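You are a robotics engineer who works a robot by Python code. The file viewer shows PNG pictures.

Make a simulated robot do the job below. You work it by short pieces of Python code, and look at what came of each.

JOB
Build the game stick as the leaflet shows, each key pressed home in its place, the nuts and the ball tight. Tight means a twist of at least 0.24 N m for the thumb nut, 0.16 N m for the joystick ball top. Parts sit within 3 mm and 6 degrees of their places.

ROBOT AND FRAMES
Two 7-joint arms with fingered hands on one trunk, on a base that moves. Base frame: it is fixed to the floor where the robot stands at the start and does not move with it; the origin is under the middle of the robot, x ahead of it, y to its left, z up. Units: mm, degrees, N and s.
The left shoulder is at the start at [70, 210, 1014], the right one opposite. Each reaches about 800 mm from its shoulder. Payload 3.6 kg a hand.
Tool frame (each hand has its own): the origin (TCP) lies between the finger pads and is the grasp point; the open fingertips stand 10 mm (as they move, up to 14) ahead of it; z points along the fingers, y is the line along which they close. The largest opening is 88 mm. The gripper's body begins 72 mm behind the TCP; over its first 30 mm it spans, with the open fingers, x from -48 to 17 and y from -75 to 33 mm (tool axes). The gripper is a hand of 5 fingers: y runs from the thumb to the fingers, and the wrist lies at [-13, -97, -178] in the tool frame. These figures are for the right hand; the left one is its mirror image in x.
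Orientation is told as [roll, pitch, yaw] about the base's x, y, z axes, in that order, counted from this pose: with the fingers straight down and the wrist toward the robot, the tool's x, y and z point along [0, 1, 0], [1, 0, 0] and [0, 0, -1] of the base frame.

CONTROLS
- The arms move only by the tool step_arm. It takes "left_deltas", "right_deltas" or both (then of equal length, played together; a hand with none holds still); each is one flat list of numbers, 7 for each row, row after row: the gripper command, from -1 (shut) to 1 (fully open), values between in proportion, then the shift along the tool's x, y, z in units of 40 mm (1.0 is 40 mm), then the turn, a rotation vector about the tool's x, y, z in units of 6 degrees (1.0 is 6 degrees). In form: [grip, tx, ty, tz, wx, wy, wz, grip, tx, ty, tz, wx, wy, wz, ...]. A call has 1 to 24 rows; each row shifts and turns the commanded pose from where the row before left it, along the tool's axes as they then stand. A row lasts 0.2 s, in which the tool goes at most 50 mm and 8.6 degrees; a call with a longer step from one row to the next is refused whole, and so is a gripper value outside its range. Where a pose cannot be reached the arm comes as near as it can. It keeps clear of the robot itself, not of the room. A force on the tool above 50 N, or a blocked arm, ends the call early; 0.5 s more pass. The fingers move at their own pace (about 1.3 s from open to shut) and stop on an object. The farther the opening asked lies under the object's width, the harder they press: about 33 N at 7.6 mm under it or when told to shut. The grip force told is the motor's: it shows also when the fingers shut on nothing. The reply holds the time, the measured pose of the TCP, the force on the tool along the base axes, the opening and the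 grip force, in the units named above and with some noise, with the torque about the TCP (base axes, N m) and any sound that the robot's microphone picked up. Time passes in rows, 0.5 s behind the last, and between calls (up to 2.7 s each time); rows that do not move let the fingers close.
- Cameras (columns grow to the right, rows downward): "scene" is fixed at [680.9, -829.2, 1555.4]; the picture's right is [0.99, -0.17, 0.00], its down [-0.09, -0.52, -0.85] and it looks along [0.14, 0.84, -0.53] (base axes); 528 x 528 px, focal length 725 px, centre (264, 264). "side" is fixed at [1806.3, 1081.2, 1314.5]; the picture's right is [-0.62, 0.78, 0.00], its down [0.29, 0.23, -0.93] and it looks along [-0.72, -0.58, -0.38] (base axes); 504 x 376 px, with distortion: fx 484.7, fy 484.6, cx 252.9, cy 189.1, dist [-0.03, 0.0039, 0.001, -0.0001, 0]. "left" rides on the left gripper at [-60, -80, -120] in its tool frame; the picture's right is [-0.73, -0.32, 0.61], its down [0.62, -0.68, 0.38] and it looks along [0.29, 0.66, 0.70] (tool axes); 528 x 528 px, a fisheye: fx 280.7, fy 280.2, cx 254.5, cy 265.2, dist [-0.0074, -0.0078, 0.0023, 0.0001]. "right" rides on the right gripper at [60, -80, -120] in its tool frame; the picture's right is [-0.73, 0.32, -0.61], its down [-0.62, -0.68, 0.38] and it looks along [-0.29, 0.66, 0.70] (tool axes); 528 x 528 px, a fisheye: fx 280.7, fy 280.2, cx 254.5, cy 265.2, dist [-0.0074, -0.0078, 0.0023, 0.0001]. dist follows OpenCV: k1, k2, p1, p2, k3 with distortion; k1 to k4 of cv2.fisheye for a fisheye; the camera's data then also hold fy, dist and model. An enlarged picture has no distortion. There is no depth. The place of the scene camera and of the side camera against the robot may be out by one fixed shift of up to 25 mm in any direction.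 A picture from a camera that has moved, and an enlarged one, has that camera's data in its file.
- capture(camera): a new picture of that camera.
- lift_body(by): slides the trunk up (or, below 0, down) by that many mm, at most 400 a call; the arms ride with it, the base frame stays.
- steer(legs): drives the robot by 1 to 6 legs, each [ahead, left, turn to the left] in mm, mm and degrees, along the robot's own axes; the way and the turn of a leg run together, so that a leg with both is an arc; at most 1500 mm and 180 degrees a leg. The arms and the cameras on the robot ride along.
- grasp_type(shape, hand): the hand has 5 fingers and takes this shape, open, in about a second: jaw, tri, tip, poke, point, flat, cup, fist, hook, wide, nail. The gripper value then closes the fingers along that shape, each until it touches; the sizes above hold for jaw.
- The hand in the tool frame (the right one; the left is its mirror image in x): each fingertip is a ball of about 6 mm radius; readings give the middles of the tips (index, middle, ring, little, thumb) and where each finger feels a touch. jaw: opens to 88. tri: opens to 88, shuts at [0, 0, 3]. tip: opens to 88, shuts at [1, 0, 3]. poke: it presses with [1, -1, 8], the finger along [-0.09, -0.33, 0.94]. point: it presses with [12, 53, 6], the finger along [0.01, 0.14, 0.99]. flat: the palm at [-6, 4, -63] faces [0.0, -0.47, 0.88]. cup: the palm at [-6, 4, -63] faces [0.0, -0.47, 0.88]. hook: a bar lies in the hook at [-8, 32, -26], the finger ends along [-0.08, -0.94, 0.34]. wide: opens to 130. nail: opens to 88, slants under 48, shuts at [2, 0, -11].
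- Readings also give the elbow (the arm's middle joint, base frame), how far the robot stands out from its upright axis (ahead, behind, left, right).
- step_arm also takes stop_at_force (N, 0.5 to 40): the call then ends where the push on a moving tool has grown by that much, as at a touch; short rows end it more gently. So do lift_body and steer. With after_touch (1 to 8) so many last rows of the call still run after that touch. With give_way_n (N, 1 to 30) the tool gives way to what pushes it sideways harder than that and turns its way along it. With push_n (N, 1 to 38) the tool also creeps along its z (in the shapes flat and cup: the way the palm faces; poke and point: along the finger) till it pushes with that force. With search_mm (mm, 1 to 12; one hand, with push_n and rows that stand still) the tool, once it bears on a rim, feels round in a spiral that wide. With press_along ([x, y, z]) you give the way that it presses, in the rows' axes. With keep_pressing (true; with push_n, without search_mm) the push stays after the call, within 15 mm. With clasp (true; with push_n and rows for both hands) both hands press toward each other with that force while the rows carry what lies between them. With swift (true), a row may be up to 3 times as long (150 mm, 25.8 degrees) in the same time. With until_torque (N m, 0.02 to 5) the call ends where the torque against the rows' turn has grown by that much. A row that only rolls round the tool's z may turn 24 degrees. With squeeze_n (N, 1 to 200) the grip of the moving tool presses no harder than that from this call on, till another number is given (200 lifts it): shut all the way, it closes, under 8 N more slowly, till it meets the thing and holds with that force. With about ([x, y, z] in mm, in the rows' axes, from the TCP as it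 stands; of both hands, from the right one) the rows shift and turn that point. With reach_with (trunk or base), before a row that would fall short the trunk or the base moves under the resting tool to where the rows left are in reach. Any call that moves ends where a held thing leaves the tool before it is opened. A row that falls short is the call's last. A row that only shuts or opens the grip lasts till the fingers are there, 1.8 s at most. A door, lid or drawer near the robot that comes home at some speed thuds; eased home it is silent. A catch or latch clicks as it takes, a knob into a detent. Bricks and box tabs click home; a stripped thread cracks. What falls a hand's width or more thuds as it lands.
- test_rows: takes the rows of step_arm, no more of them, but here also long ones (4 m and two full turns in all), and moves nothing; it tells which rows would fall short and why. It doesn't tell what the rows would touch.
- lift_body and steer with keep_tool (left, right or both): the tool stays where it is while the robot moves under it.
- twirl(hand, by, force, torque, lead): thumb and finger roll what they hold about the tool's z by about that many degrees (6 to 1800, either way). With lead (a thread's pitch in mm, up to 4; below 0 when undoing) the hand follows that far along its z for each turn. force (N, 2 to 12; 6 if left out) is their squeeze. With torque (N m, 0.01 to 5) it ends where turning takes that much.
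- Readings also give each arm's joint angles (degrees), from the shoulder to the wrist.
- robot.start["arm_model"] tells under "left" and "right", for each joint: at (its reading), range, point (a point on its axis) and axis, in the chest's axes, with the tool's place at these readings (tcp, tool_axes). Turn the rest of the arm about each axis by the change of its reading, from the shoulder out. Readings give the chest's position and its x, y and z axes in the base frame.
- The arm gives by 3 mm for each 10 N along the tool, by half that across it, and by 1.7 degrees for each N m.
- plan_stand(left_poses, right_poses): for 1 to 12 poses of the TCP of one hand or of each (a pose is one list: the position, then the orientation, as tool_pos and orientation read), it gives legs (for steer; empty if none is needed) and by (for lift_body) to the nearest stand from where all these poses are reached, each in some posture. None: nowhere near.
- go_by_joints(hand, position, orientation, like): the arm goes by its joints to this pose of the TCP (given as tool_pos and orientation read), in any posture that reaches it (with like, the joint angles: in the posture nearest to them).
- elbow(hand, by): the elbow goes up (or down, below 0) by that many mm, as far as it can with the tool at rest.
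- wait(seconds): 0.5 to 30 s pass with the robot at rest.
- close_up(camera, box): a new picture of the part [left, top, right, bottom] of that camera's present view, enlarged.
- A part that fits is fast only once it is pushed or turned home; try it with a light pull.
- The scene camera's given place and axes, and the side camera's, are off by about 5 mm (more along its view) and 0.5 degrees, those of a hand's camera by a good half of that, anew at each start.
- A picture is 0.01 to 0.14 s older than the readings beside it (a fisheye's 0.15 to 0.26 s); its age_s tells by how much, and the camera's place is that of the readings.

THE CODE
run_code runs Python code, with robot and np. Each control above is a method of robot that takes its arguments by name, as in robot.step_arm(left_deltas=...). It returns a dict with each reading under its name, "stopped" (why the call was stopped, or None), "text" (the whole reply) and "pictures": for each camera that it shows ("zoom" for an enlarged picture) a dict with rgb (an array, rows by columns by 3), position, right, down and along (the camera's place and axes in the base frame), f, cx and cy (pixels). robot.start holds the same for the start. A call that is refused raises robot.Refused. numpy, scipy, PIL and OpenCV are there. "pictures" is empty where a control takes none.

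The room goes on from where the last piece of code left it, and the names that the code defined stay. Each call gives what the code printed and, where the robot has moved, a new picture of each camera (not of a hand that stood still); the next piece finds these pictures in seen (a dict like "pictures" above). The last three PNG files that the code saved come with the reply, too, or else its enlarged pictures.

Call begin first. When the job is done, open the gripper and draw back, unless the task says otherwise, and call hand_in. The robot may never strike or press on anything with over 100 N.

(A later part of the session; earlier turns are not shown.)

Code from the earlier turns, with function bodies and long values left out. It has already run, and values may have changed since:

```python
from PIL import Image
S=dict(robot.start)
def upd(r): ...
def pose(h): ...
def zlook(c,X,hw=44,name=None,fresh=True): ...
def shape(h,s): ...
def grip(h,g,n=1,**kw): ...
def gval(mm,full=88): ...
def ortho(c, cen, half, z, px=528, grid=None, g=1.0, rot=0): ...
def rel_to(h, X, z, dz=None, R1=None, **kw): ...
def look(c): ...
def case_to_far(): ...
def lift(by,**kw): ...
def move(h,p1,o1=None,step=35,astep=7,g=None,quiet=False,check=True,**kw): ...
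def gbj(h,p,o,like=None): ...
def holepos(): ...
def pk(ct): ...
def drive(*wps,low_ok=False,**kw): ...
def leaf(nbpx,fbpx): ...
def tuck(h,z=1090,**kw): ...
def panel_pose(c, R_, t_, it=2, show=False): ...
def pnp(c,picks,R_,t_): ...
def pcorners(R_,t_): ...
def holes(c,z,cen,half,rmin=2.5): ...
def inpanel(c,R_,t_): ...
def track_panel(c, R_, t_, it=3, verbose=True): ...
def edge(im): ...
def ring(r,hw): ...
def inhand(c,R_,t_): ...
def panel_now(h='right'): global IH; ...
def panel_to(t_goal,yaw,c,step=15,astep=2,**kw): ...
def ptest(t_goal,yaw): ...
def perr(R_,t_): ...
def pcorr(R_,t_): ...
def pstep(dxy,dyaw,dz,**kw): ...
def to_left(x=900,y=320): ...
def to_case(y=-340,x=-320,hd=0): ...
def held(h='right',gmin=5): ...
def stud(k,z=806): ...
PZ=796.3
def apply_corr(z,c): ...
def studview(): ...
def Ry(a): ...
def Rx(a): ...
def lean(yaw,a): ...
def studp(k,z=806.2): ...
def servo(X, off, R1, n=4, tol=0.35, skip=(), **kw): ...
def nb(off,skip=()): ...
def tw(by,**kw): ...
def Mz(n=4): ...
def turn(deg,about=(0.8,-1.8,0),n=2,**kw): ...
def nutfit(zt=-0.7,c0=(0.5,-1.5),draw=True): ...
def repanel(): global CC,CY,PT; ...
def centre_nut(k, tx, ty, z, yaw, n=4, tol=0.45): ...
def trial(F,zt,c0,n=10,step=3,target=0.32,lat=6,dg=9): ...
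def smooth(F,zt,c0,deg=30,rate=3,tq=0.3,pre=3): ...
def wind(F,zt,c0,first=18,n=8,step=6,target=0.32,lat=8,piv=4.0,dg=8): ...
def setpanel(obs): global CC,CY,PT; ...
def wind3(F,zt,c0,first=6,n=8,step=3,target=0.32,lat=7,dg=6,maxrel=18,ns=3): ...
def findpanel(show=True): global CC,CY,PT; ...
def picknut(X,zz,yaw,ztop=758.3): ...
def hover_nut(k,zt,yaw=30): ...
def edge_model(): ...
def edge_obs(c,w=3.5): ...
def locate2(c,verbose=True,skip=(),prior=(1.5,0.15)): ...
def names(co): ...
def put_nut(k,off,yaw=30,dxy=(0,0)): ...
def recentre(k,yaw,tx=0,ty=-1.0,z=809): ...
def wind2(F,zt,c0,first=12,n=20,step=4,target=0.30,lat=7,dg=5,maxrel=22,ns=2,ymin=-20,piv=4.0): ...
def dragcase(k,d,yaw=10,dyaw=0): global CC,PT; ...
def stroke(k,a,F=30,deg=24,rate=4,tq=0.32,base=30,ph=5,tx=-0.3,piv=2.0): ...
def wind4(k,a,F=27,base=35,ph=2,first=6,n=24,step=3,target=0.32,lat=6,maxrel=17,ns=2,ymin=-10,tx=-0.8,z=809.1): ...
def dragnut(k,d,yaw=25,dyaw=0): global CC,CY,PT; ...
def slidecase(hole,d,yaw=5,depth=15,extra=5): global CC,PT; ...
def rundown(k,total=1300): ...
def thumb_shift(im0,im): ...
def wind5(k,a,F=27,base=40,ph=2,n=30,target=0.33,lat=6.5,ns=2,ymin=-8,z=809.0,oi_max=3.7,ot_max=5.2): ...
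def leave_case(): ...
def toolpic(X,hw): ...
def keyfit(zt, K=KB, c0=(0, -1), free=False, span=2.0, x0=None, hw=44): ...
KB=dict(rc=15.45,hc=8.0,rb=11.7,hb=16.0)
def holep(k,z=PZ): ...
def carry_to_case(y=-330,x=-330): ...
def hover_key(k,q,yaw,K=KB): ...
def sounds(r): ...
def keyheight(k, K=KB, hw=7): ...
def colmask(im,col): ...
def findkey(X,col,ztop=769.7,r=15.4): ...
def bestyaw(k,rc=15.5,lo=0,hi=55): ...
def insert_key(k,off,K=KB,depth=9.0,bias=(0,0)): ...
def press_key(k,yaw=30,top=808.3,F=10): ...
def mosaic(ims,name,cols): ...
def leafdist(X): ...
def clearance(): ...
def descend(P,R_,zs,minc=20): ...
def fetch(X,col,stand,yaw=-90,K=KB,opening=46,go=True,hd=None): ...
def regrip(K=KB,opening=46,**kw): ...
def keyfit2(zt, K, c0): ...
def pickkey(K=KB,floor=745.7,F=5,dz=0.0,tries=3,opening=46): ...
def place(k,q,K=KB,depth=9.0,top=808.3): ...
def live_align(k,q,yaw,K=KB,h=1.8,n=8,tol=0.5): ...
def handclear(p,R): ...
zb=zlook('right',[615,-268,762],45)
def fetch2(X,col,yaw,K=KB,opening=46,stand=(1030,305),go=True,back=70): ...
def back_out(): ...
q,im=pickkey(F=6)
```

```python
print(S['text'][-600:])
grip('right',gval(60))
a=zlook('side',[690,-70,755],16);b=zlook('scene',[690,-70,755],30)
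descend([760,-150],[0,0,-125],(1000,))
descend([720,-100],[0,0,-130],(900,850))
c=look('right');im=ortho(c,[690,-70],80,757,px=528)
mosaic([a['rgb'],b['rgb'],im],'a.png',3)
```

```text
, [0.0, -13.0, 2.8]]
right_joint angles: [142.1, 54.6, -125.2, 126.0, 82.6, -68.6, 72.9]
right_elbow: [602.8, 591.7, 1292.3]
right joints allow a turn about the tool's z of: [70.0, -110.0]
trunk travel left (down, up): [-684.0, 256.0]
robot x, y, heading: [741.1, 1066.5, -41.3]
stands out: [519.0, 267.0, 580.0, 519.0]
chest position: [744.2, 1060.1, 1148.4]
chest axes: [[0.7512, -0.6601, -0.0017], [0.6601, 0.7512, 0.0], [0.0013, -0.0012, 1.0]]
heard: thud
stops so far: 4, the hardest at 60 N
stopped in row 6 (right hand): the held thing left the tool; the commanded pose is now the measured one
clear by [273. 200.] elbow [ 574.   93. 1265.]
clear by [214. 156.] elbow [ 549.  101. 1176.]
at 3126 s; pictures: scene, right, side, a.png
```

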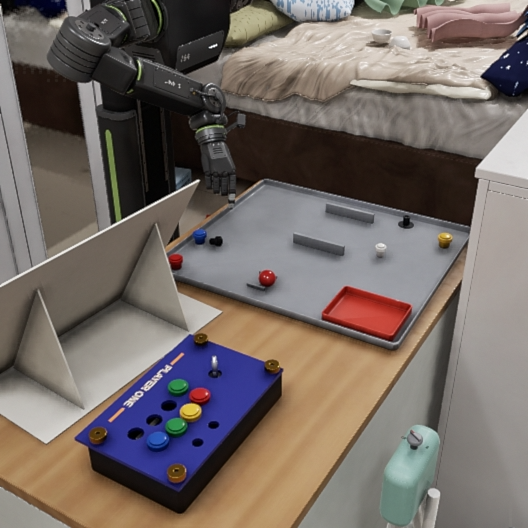

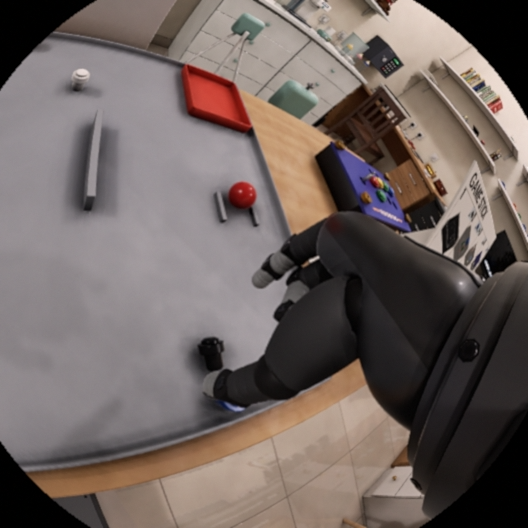

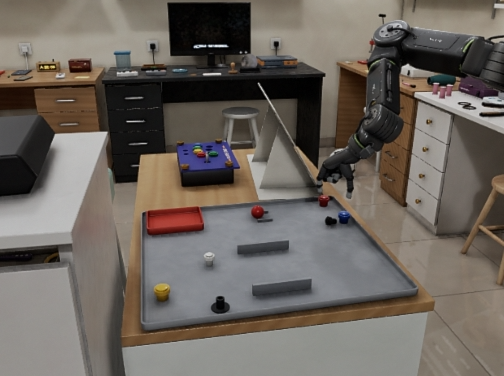

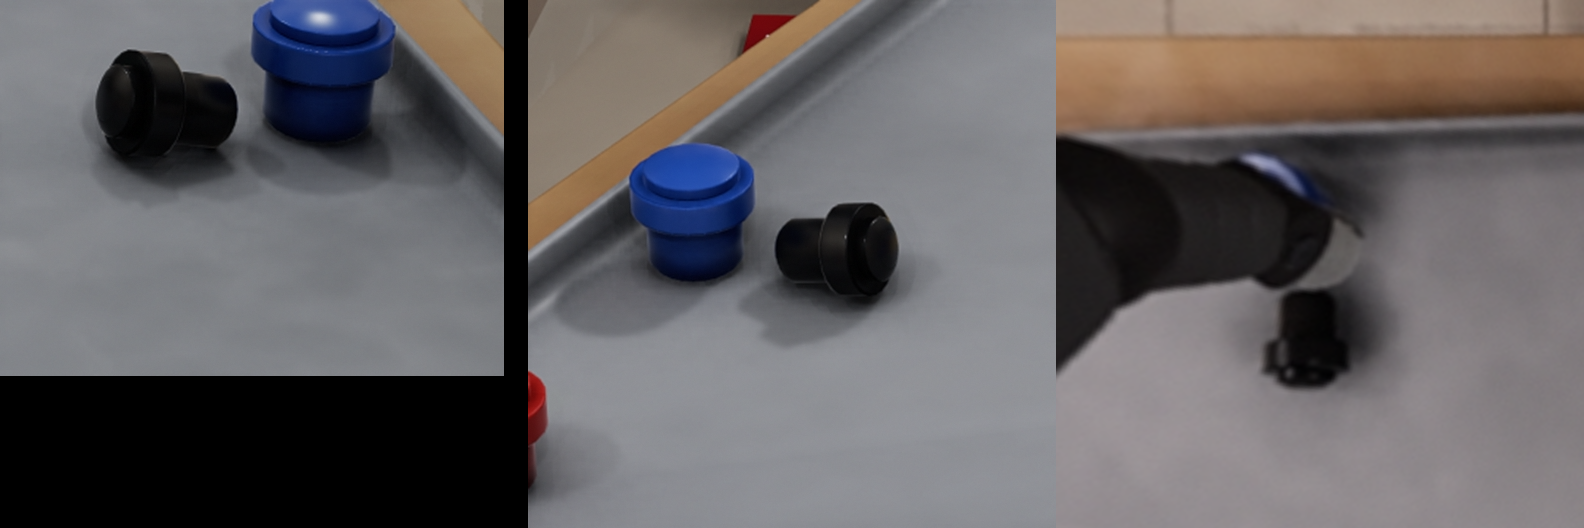

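```python
shape('right','tri');grip('right',gval(46),squeeze_n=6);print(S['right_fingertips'] if 'right_fingertips' in S else [k for k in S])
descend([690,-62],[0,0,-155],(840,815))
P,c=findkey(np.array([680,-52.]),'blue')
im=ortho(c,[680,-70],60,769.7,px=528);mosaic([im],'a.png',1)
```

```text
tri [[6.6, 48.2, 1.9], [-6.5, 44.0, 4.0], [-20.7, -5.6, -46.4], [-31.3, -7.5, -51.6], [0.0, -50.1, 0.5]] 76.8
[[6.4, 29.2, 3.2], [-7.4, 29.1, 3.7], [-20.2, -6.2, -45.7], [-31.2, -7.4, -51.1], [0.3, -30.1, 2.9]]
Traceback (most recent call last):
  File "code235", line 2, in <module>
    descend([690,-62],[0,0,-155],(840,815))
    ~~~~~~~^^^^^^^^^^^^^^^^^^^^^^^^^^^^^^^^
  File "code216", line 12, in descend
    move('right',[P[0],P[1],z],R_,quiet=True,stop_at_force=8 if z<1000 else 20)
    ~~~~^^^^^^^^^^^^^^^^^^^^^^^^^^^^^^^^^^^^^^^^^^^^^^^^^^^^^^^^^^^^^^^^^^^^^^^
  File "code71", line 8, in move
    if not t.startswith('every row'): raise Halt(t.split('\n')[0])
                                      ^^^^^^^^^^^^^^^^^^^^^^^^^^^^
Halt: right hand would fall short: row 2, 3 (row 2: joint 3, 6 at its end (1 is at the shoulder); short by 12.0 mm and 6.0 degrees; another posture of the arm reaches the last pose; with reach_with the robot looks for a place from which the rows are in reach)
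at 3129 s; pictures: scene, right, side
```

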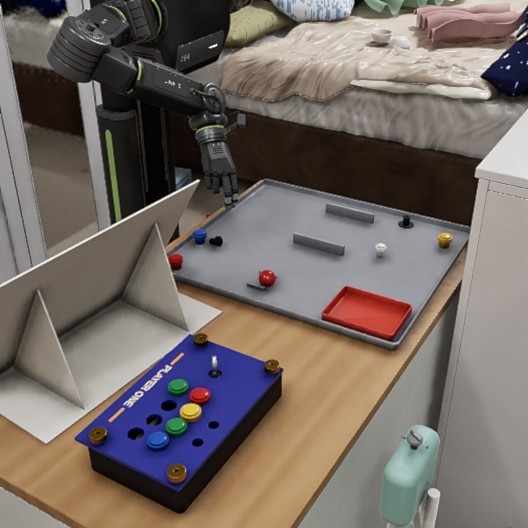

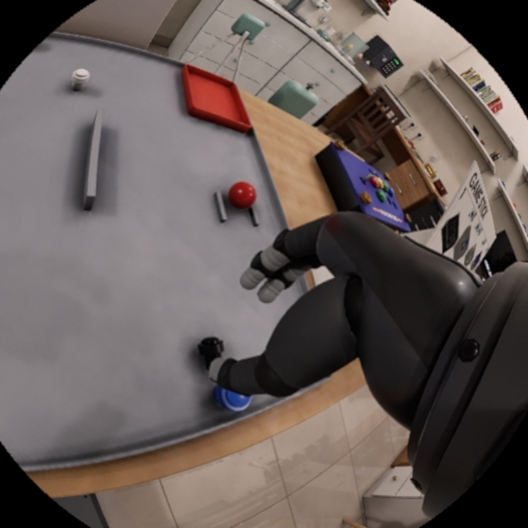

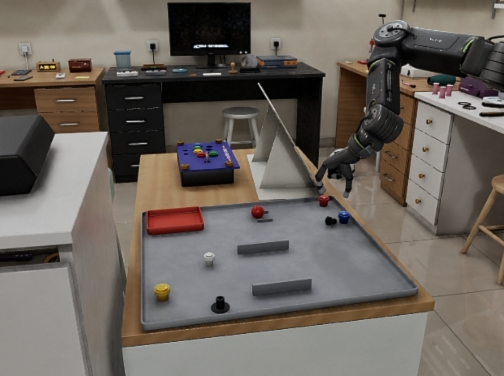

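```python
drive(('m',1070,390),low_ok=True)
descend([690,-62],[0,0,-155],(840,815))
P,c=findkey(np.array([680,-52.]),'blue')
im=ortho(c,[680,-70],60,769.7,px=528);mosaic([im],'a.png',1)
```

```text
base [1068.  386.] heading -90.0 chest z 1153.1 stop None
clear by [235. 144.] elbow [ 593.  156. 1162.]
blue at [681.25 -56.75] fill 0.83
at 3136 s; pictures: scene, right, left, side, a.png
```

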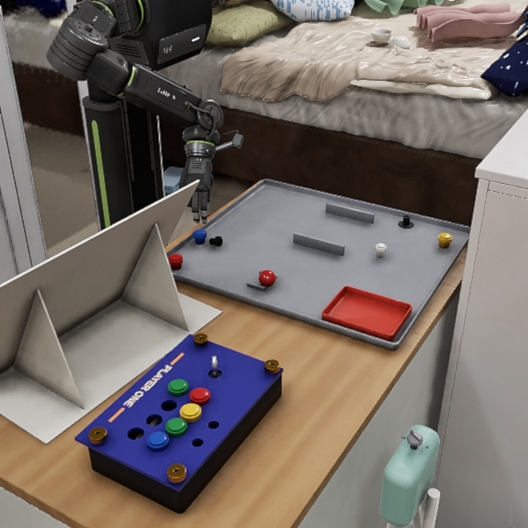

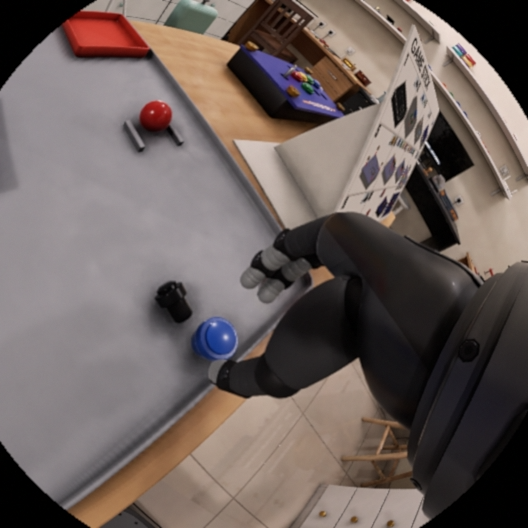

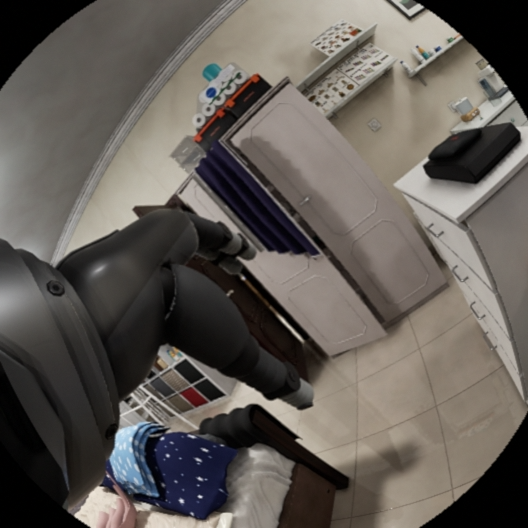

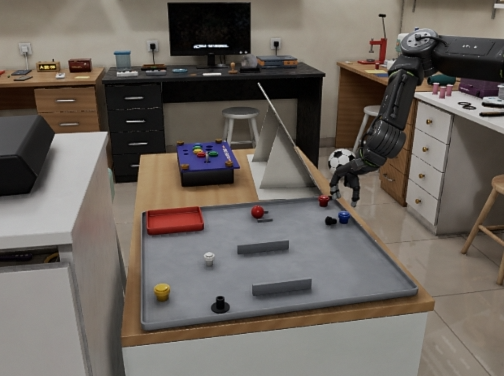

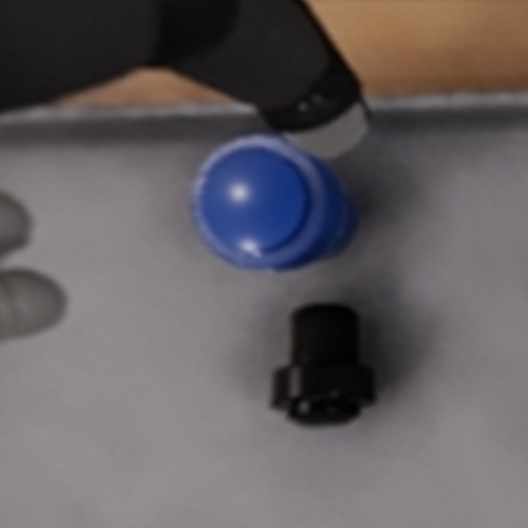

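```python
rel_to('right',[P[0]-1.5,P[1]+0.7,769.7+17],c,R1=[0,0,-155],quiet=True,stop_at_force=4)
q,im=pickkey(F=7,tries=1);print(S['right_touch'])
upd(robot.wait(seconds=8));q,s,im2=keyfit2(q[2],KB,q[:2]);print(q.round(2),s,S['right_touch'],S['right_finger_gap'])
mosaic([im,im2],'a.png',2)
```

```text
key at [-0.4 -0.3] s 0.46 dz -0.1 after 1
zt -0.6 in hand [ 0.09  0.05 -0.27 -0.8   0.43] s 0.42 25.1 [[7.9, 14.4, 3.2], [-5.3, 14.1, 3.1], None, None, [0.0, -14.5, 1.8]]
[[7.9, 14.4, 3.2], [-5.3, 14.1, 3.1], None, None, [0.0, -14.5, 1.8]]
[-0.88  0.13 -0.35  0.03  0.13] 0.4250180026581613 [[6.1, 13.9, 3.7], [-4.8, 14.1, 3.4], None, None, [0.0, -15.6, 2.0]] 26.0
at 3153 s; pictures: scene, right, side, a.png
```

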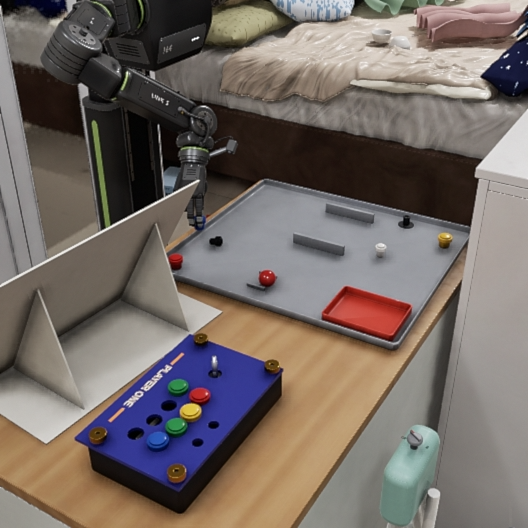

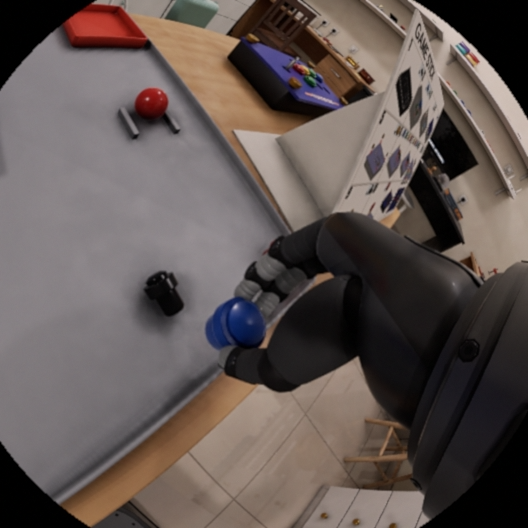

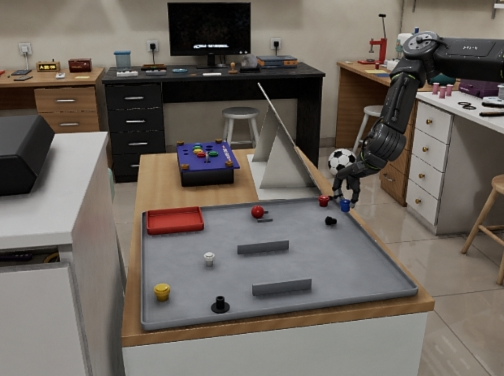

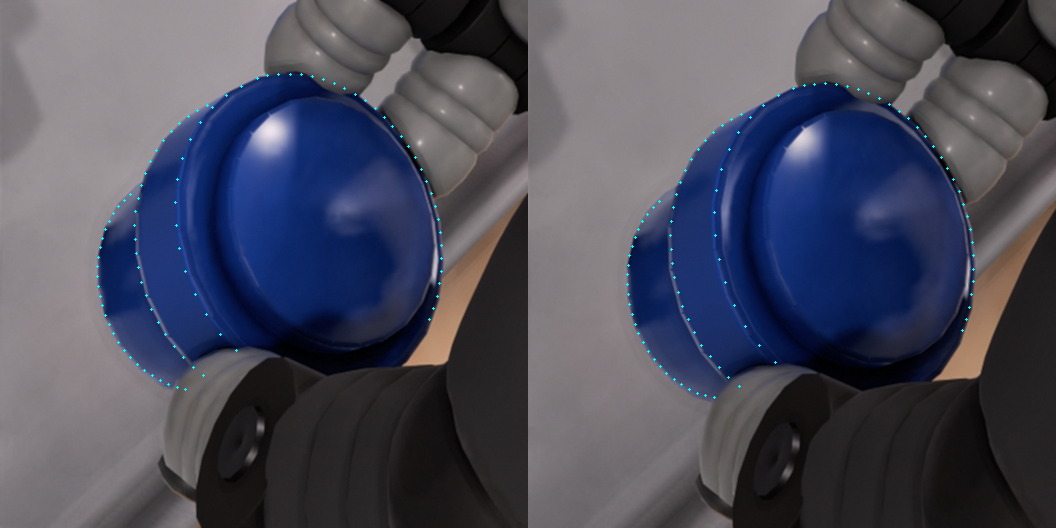

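```python
upd(robot.wait(seconds=15));q2,s,im2=keyfit2(q[2],KB,q[:2]);print(q2.round(2),s,S['right_touch'],S['right_finger_gap'],S['right_fingertips'])
assert np.hypot(*(q2-q)[:2])<1.8 and abs(q2[2]-q[2])<1.2
q=q2
move('right',[760,-100,860],[0,0,-135],quiet=True)
move('right',[800,-120,950],[0,0,-110],quiet=True)
carry_to_case()
move('right',[205,-490,905],[0,0,55],quiet=True)
q,s,im0=keyfit2(q[2],KB,q[:2]);print('in hand',q.round(2),'s %.2f'%s,S['right_touch']);mosaic([im0],'a.png',1)
```

```text
[ 0.07  0.06 -0.12 -0.7   0.09] 0.42505975072548996 [[6.7, 14.5, 3.5], [-5.5, 12.9, 3.3], None, None, [0.5, -15.7, 1.4]] 25.3 [[8.5, 18.3, 2.4], [-8.0, 17.0, 3.7], [-20.7, -3.5, -54.6], [-30.8, -4.9, -60.1], [0.1, -20.8, 1.7]]
right pos [ 878.5  -85.3 1088.4] ori [  0.    0.  -90.1] F [ 0.5  0.4 -0.1] M [-0.02 -0.01 -0.01] gap 25.3 gf 6.9 
base [-472.  391.] heading -89.3 chest z 1153.7 stop None
base [-452. -342.] heading 0.8 chest z 1153.5 stop None
base [-337. -329.] heading 0.2 chest z 1153.3 stop None
in hand [ 0.8   0.73  0.86 -0.84  0.75] s 0.36 [[6.9, 13.8, 3.3], [-4.7, 13.3, 2.7], None, None, [0.4, -15.4, 1.9]]
at 3195 s; pictures: scene, right, left, side, a.png
```

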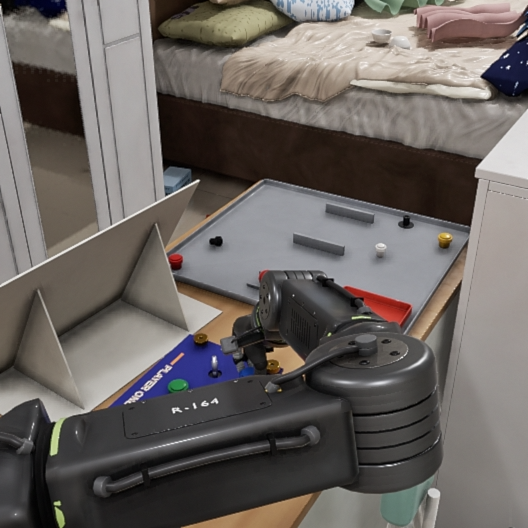

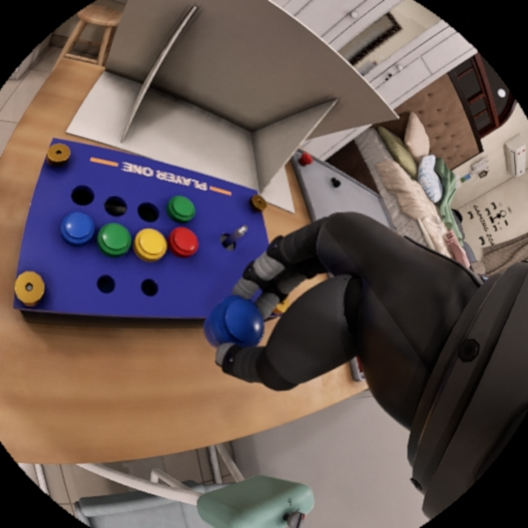

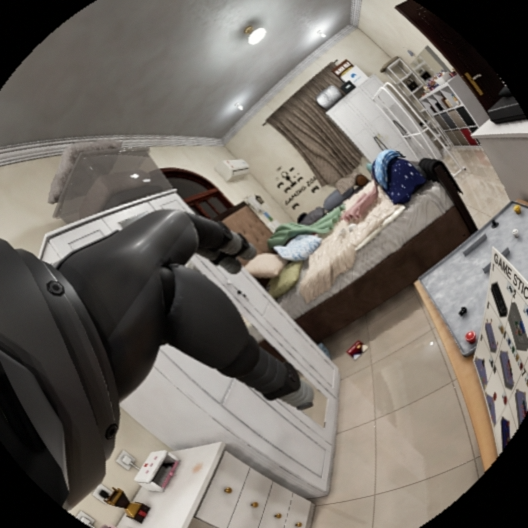

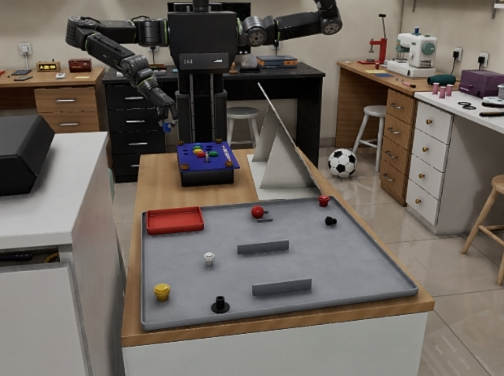

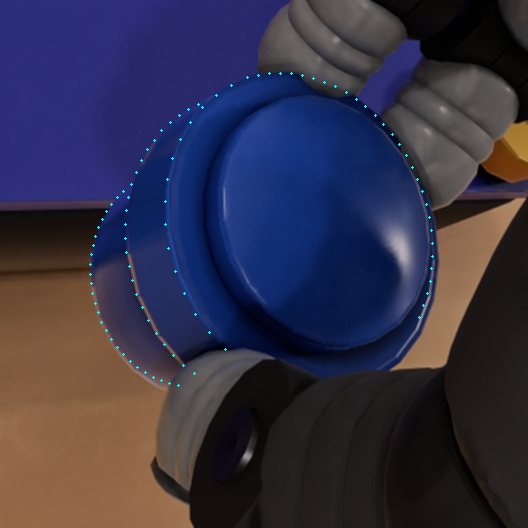

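```python
def place3(k,q,yaw,K=KB,depth=7.0,top=808.3,go=True):
    H=K['hc']+K['hb'];off=np.array([q[0]+q[3],q[1]+q[4],q[2]+H])
    if go:
        move('right',holep(k,870),[0,0,yaw],quiet=True)
        servo(holep(k,PZ+17),off,[0,0,yaw],tol=1.5,n=2,stop_at_force=3)
    q,off,e,im=live_align(k,q,yaw,K,n=8)
    mosaic([im],'h.png',1);globals().update(q=q,off=off,e=e);assert np.hypot(*e[:2])<0.9
    insert_key(k,off,K,depth,bias=e[:2])
    return press_key(k,top=top)
print(place3('F2',q,60))
```

```text
err [  0.29  -2.18 -31.15] ori [-0.1  0.2 60.1]
err [-1.33  0.51  0.54] ori [-0.2  0.2 60.1]
key [ 0.3  0.6  1.3 -0.9  0.7] s 0.42 err [ -1.71   0.96 -14.22] tilt 2.8
key [ 0.3  1.   1.4 -0.3  0.2] s 0.41 err [ 1.02 -0.93 -0.08] tilt 1.7
key [ 0.7  0.9  1.2 -0.4  0.3] s 0.42 err [ 0.48 -0.45  0.34] tilt 1.5
key [ 0.7  0.9  1.2 -0.4  0.2] s 0.42 err [ 0.46 -0.46  0.32] tilt 1.4
key [ 0.7  0.9  1.2 -0.3  0.3] s 0.42 err [-0.34  0.12  0.03] tilt 1.6
pt [ 188.73 -353.99  788.5 ] F [1.5  1.66 0.18] M [0.06, -0.03, -0.05] gap 20.9 [6.1, 15.5, 2.9] [1.5, -15.3, 2.5]
stopped True [] key [0.5 0.9] 0.3
[]
poke [[2.1, 4.0, 4.1], [-8.4, -3.1, -34.9], [-21.0, -5.6, -42.3], [-32.0, -6.4, -46.9], [10.7, 1.5, -31.0]] 0.1
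err [  1.29  -0.47 -23.13] ori [ 2.4  0.8 60.2]
err [-0.8  -1.07 -1.12] ori [ 0.2 -0.2 29.8]
err [ 0.61  0.59 -0.21] ori [ 0.1  0.4 29.8]
touch ['heard: snap']
pt [ 188.83 -353.09  808.42] F [ 0.11 -0.08  0.01] M [0.01, -0.01, 0.01] gap 0.1 [3.8, 3.1, 9.2] None
push [] None [ 1.3 -1.  10.6]
pt [ 188.43 -353.51  807.84] F [ 2.05  0.1  10.01] M [0.07, 0.02, 0.03] gap 0.1 [3.9, 2.1, 9.1] None
['heard: snap']
at 3224 s; pictures: scene, right, side, h.png, a.png
```

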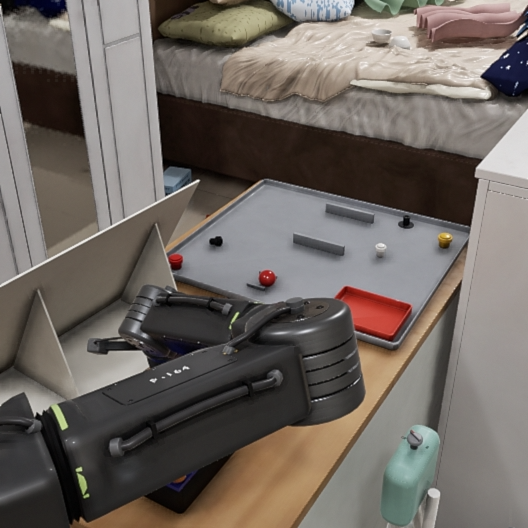

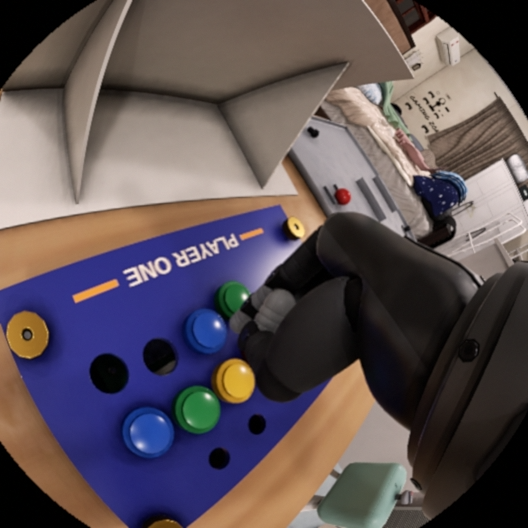

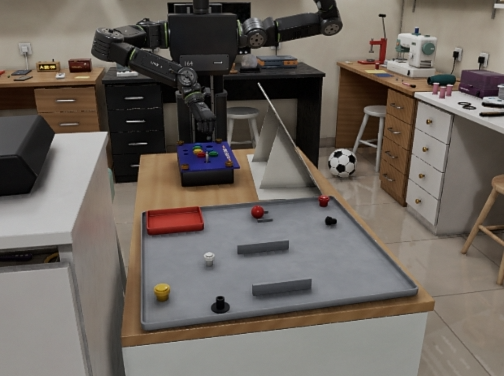

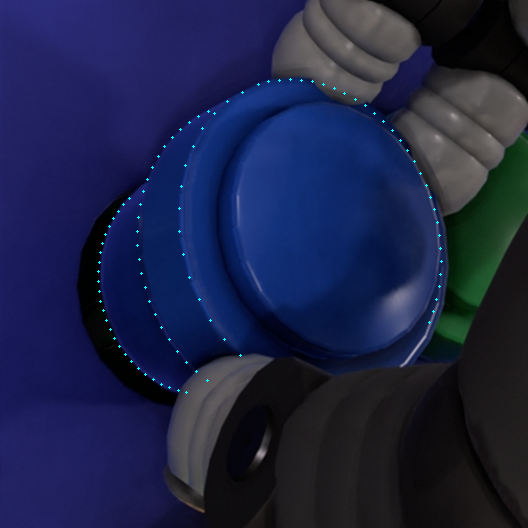

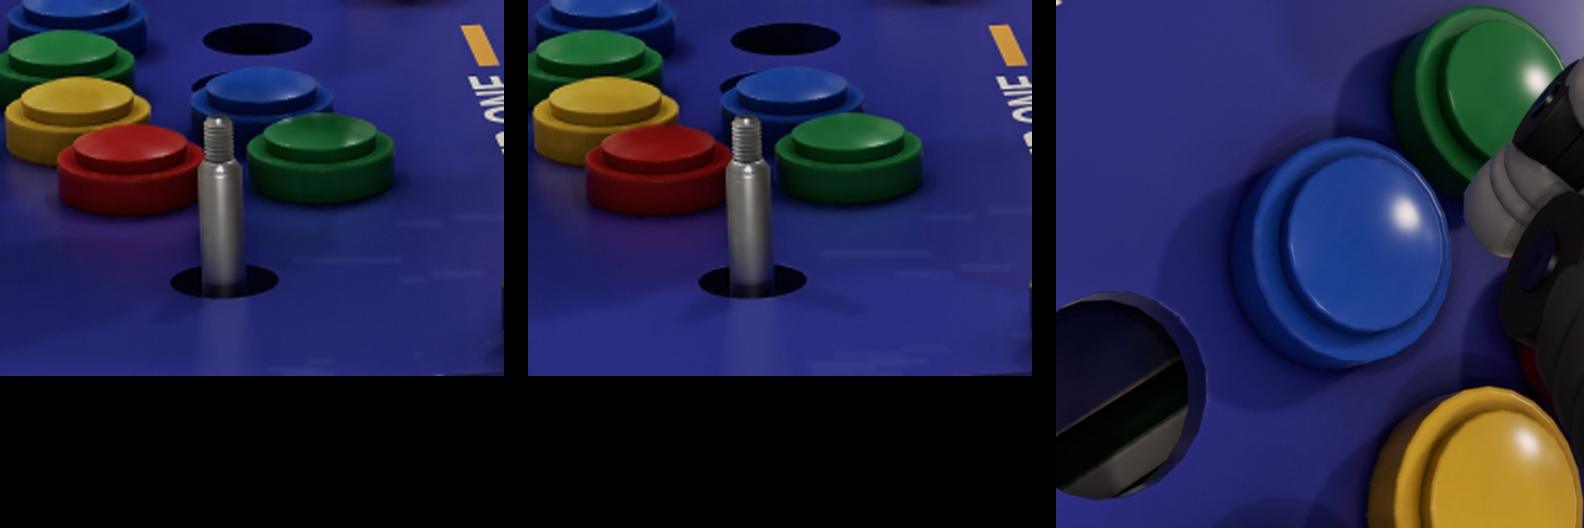

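```python
shape('right','tri');grip('right',gval(46),squeeze_n=7);leave_case();to_left(x=1040,y=385)
descend([760,-110],[0,0,-115],(1040,))
descend([720,-90],[0,0,-140],(940,))
descend([660,-70],[0,0,-162],(870,835))
descend([600,-70],[0,0,-165],(820,),minc=15)
P,c=findkey(np.array([572,-70.]),'red')
im=ortho(c,[572,-70],100,769.7,px=528);mosaic([im],'a.png',1)
```

```text
tri [[6.5, 44.9, 3.9], [-7.9, 47.9, 2.5], [-21.0, -5.5, -46.1], [-31.1, -6.4, -50.9], [-0.3, -48.0, 1.6]] 79.8
right pos [ 134.  -519.  1090.5] ori [ 0.1 -0.2  0.2] F [ 0.7 -0.5  0.3] M [ 0.02  0.03 -0.01] gap 45.7 gf 0.0 
[131.5, 57.2, -113.1, 126.1, 80.1, -72.8, 70.0]
base [872. 404.] heading -89.6 chest z 1150.1 stop None
base [1044.  385.] heading -89.7 chest z 1150.6 stop None
clear by [311. 212.] elbow [ 571.  180. 1246.]
clear by [273. 175.] elbow [ 580.  160. 1234.]
clear by [215. 113.] elbow [ 585.  137. 1192.]
clear by [162.  52.] elbow [ 561.  171. 1165.]
red at [564.25 -76.75] fill 0.74
at 3270 s; pictures: scene, right, left, side, a.png
```

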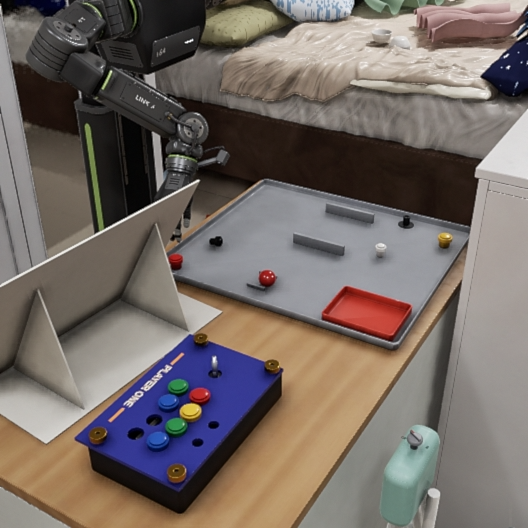

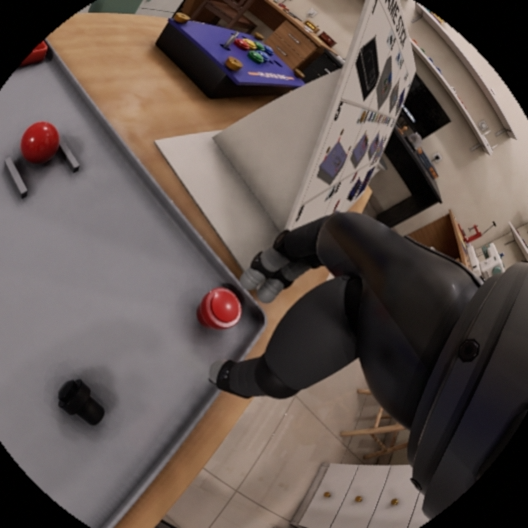

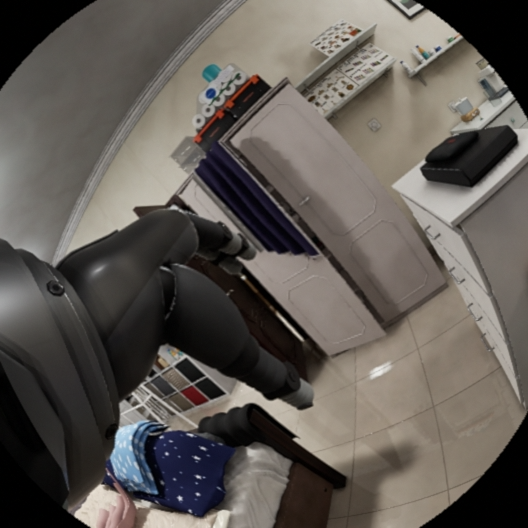

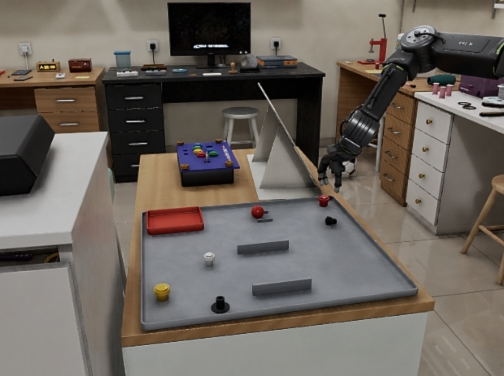

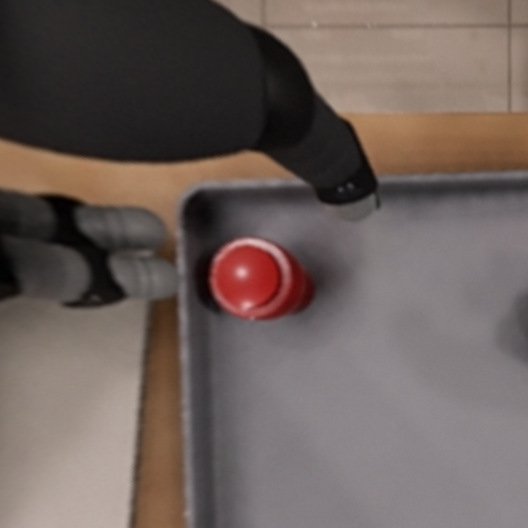

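```python
rel_to('right',[567.2,-75.7,769.7+17],c,R1=[0,0,-165],quiet=True,stop_at_force=3);print(np.round(clearance()),S['stopped'])
assert not S['stopped']
q,im=pickkey(F=7,tries=1);mosaic([im],'a.png',1)
```

```text
[126.  20.] None
key at [-0.3  0.1] s 0.51 dz 0.3 after 1
zt -1.0 in hand [-0.16  0.13  0.07 -1.14  0.03] s 0.41 23.2 [[6.7, 13.7, 4.3], [-5.1, 13.1, 2.8], None, None, [1.6, -15.8, 2.5]]
at 3279 s; pictures: scene, right, side, a.png
```

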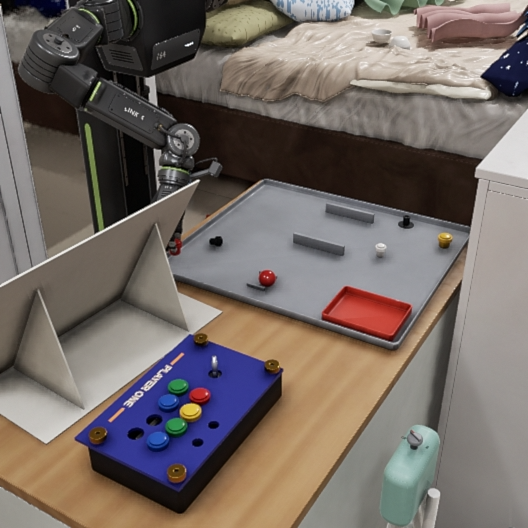

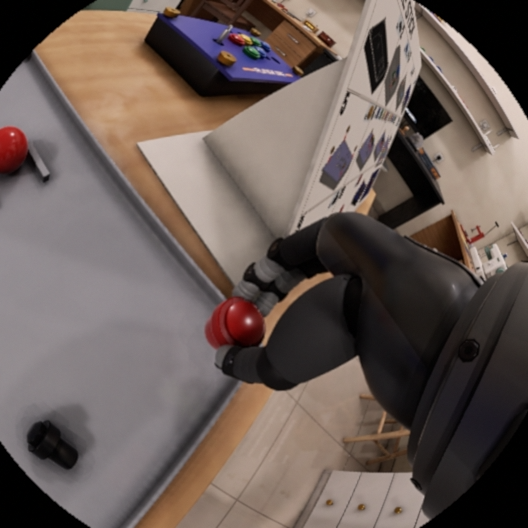

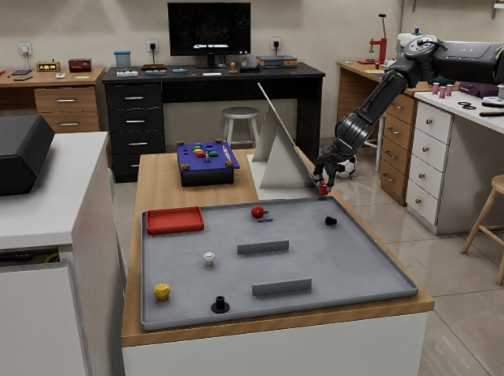

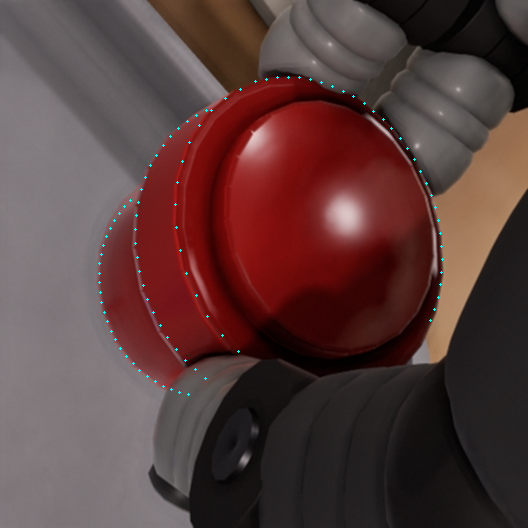

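```python
move('right',[640,-110,825],quiet=True,step=20,stop_at_force=5)
move('right',[740,-120,880],[0,0,-135],quiet=True,step=25)
move('right',[800,-120,950],[0,0,-110],quiet=True,step=25)
carry_to_case()
move('right',[205,-490,905],[0,0,55],quiet=True)
q,s,im0=keyfit2(q[2],KB,q[:2]);print('in hand',q.round(2),'s %.2f'%s,S['right_touch']);assert s>0.3
print(place3('F3',q,55))
```

```text
right pos [ 855.9  -86.  1089.6] ori [  0.2   0.1 -89.6] F [0.2 0.1 0.9] M [0.   0.   0.02] gap 23.7 gf 5.0 
base [-441.  399.] heading -89.7 chest z 1152.2 stop None
base [-460. -332.] heading -0.4 chest z 1153.4 stop None
base [-332. -328.] heading 0.1 chest z 1152.1 stop None
in hand [ 0.91 -0.49 -0.52 -0.69  0.88] s 0.40 [[7.2, 13.6, 4.4], [-4.9, 12.9, 3.0], None, None, [1.2, -16.5, 3.7]]
err [ -1.08  -1.04 -32.73] ori [ 0.2  0.2 55.2]
err [ 1.05 -0.36  0.8 ] ori [ 0.1  0.2 55.2]
key [ 1.3 -0.7 -1.4 -1.2  0.3] s 0.45 err [  1.4    0.35 -15.3 ] tilt 2.9
key [ 1.5 -1.1 -1.9 -1.2  0.4] s 0.47 err [-0.63  0.58 -1.19] tilt 0.6
key [ 1.5 -1.1 -2.  -1.2  0.4] s 0.49 err [ 0.59  1.1  -0.12] tilt 0.6
key [ 1.5 -1.1 -2.  -1.2  0.4] s 0.48 err [ 0.59  0.08 -0.03] tilt 0.6
key [ 1.5 -1.1 -2.  -1.2  0.4] s 0.48 err [-0.2   0.29 -0.06] tilt 0.6
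pt [ 153.19 -354.21  788.76] F [ 0.82  0.24 -0.26] M [-0.01, 0.0, 0.01] gap 23.6 [5.6, 14.0, 3.0] [1.3, -15.7, 2.2]
stopped False [] key [ 1.2 -1.1] 0.34
[]
poke [[1.7, 2.6, 3.0], [-7.9, -3.1, -34.7], [-21.0, -6.8, -41.8], [-31.8, -7.0, -48.1], [7.6, 1.6, -33.5]] 0.3
err [ -1.87  -2.99 -20.92] ori [ 2.6  0.3 54.8]
err [ 1.09 -1.21  0.32] ori [-0.1 -0.3 30. ]
err [ 1.01  0.8  -0.13] ori [-0.1  0.3 30.1]
touch ['heard: snap']
pt [ 154.15 -353.76  808.2 ] F [-0.19 -0.3   0.45] M [-0.03, 0.0, -0.01] gap 0.3 [5.1, 4.2, 8.3] None
push [] None [1.9 2.4 9.7]
pt [ 153.8  -354.12  808.06] F [ 1.3   2.2  10.13] M [0.1, 0.06, -0.01] gap 0.3 [3.6, 3.7, 9.9] None
['heard: snap']
at 3337 s; pictures: scene, right, left, side, h.png, a.png
```

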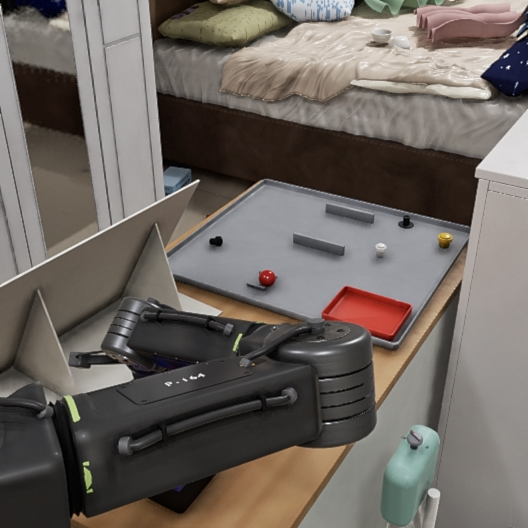

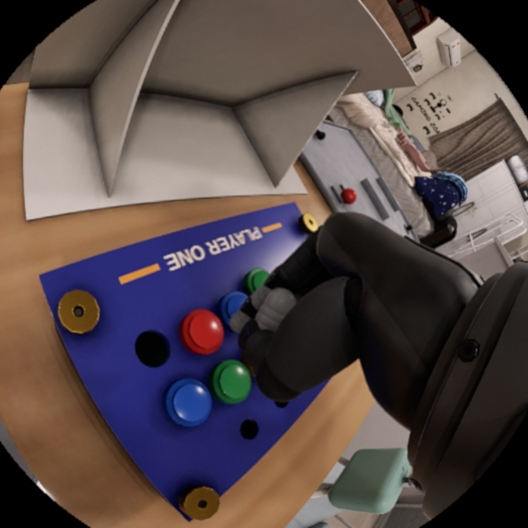

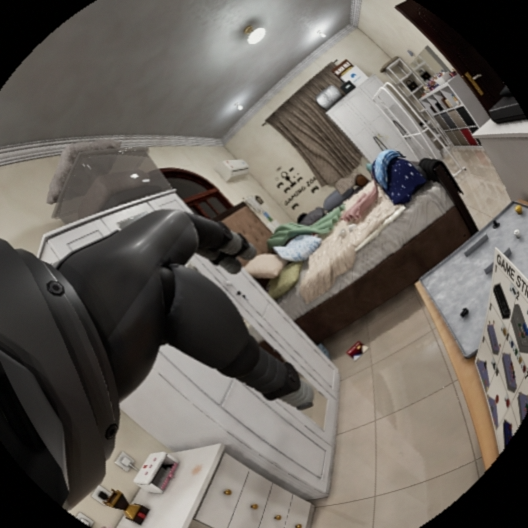

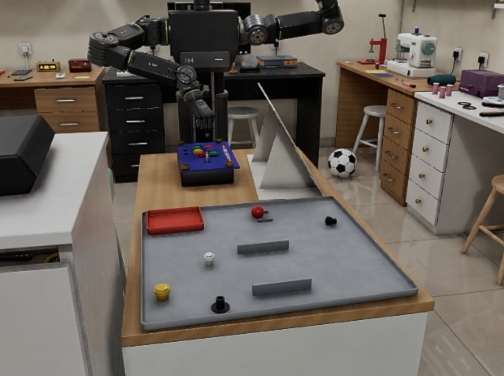

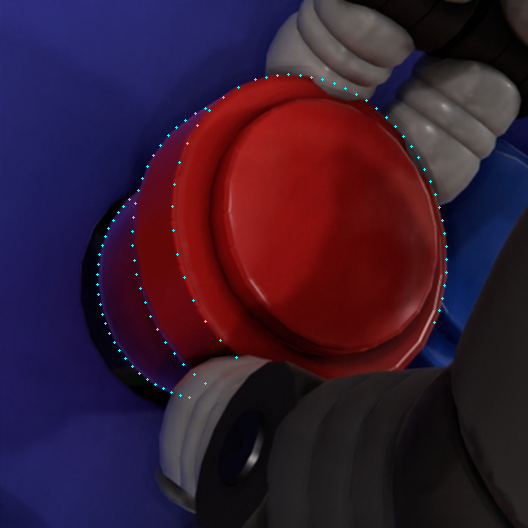

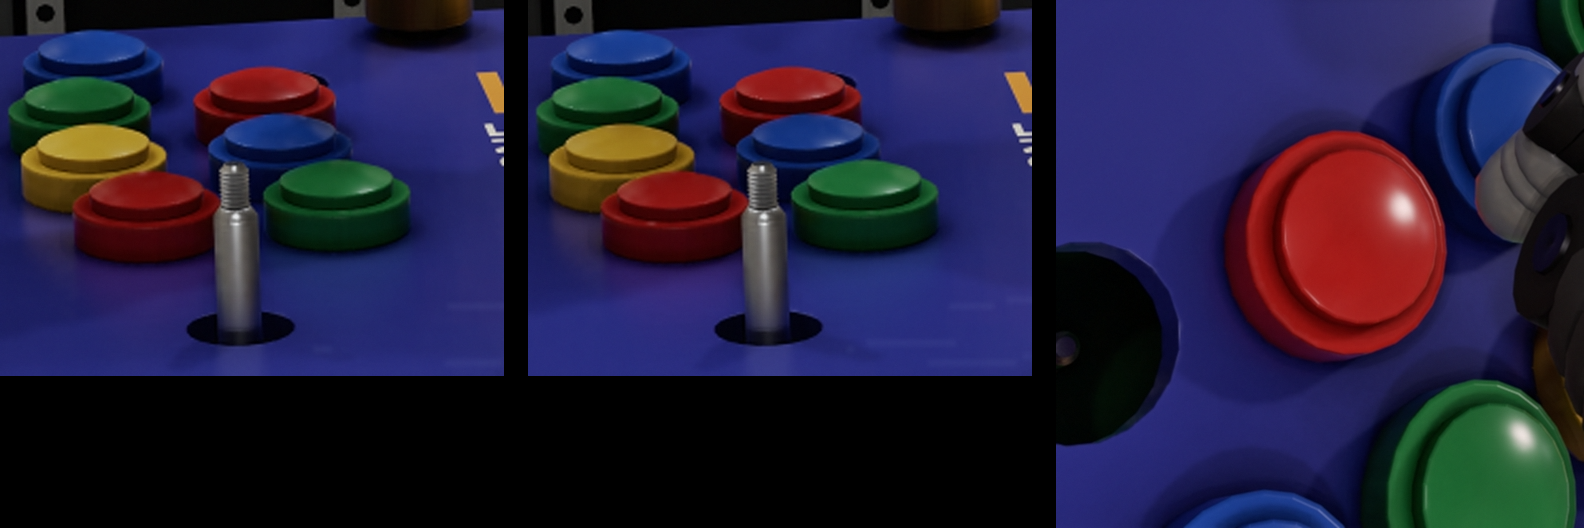

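```python
shape('right','tri');grip('right',gval(46),squeeze_n=7);leave_case();case_to_far()
descend([920,-400],[0,0,-140],(1040,940))
descend([945,-490],[0,0,-130],(880,825))
P,c=findkey(np.array([940,-508.]),'yellow')
im=ortho(c,[940,-508],100,769.7,px=528);mosaic([im],'a.png',1)
```

```text
tri [[6.1, 47.0, 2.6], [-7.5, 44.3, 3.9], [-20.9, -6.2, -46.0], [-30.9, -6.5, -52.5], [-0.2, -47.5, 1.5]] 80.6
right pos [ 138.2 -519.8 1090. ] ori [-0.3  0.  -0.1] F [-0.8 -0.4  0.1] M [ 0.01 -0.01 -0.05] gap 45.9 gf 0.0 
[133.6, 57.4, -115.6, 127.2, 80.2, -72.2, 70.6]
base [536. 363.] heading -91.8 chest z 1151.9 stop None
base [1501.  137.] heading 179.4 chest z 1152.4 stop None
base [1517. -300.] heading -168.0 chest z 1151.6 stop None
base [1358. -314.] heading -167.7 chest z 1152.4 stop None
clear by [428. 398.] elbow [ 948.  -62. 1234.]
clear by [379. 453.] elbow [ 935. -151. 1135.]
yellow at [ 939.25 -519.25] fill 0.97
at 3397 s; pictures: scene, right, left, side, a.png
```

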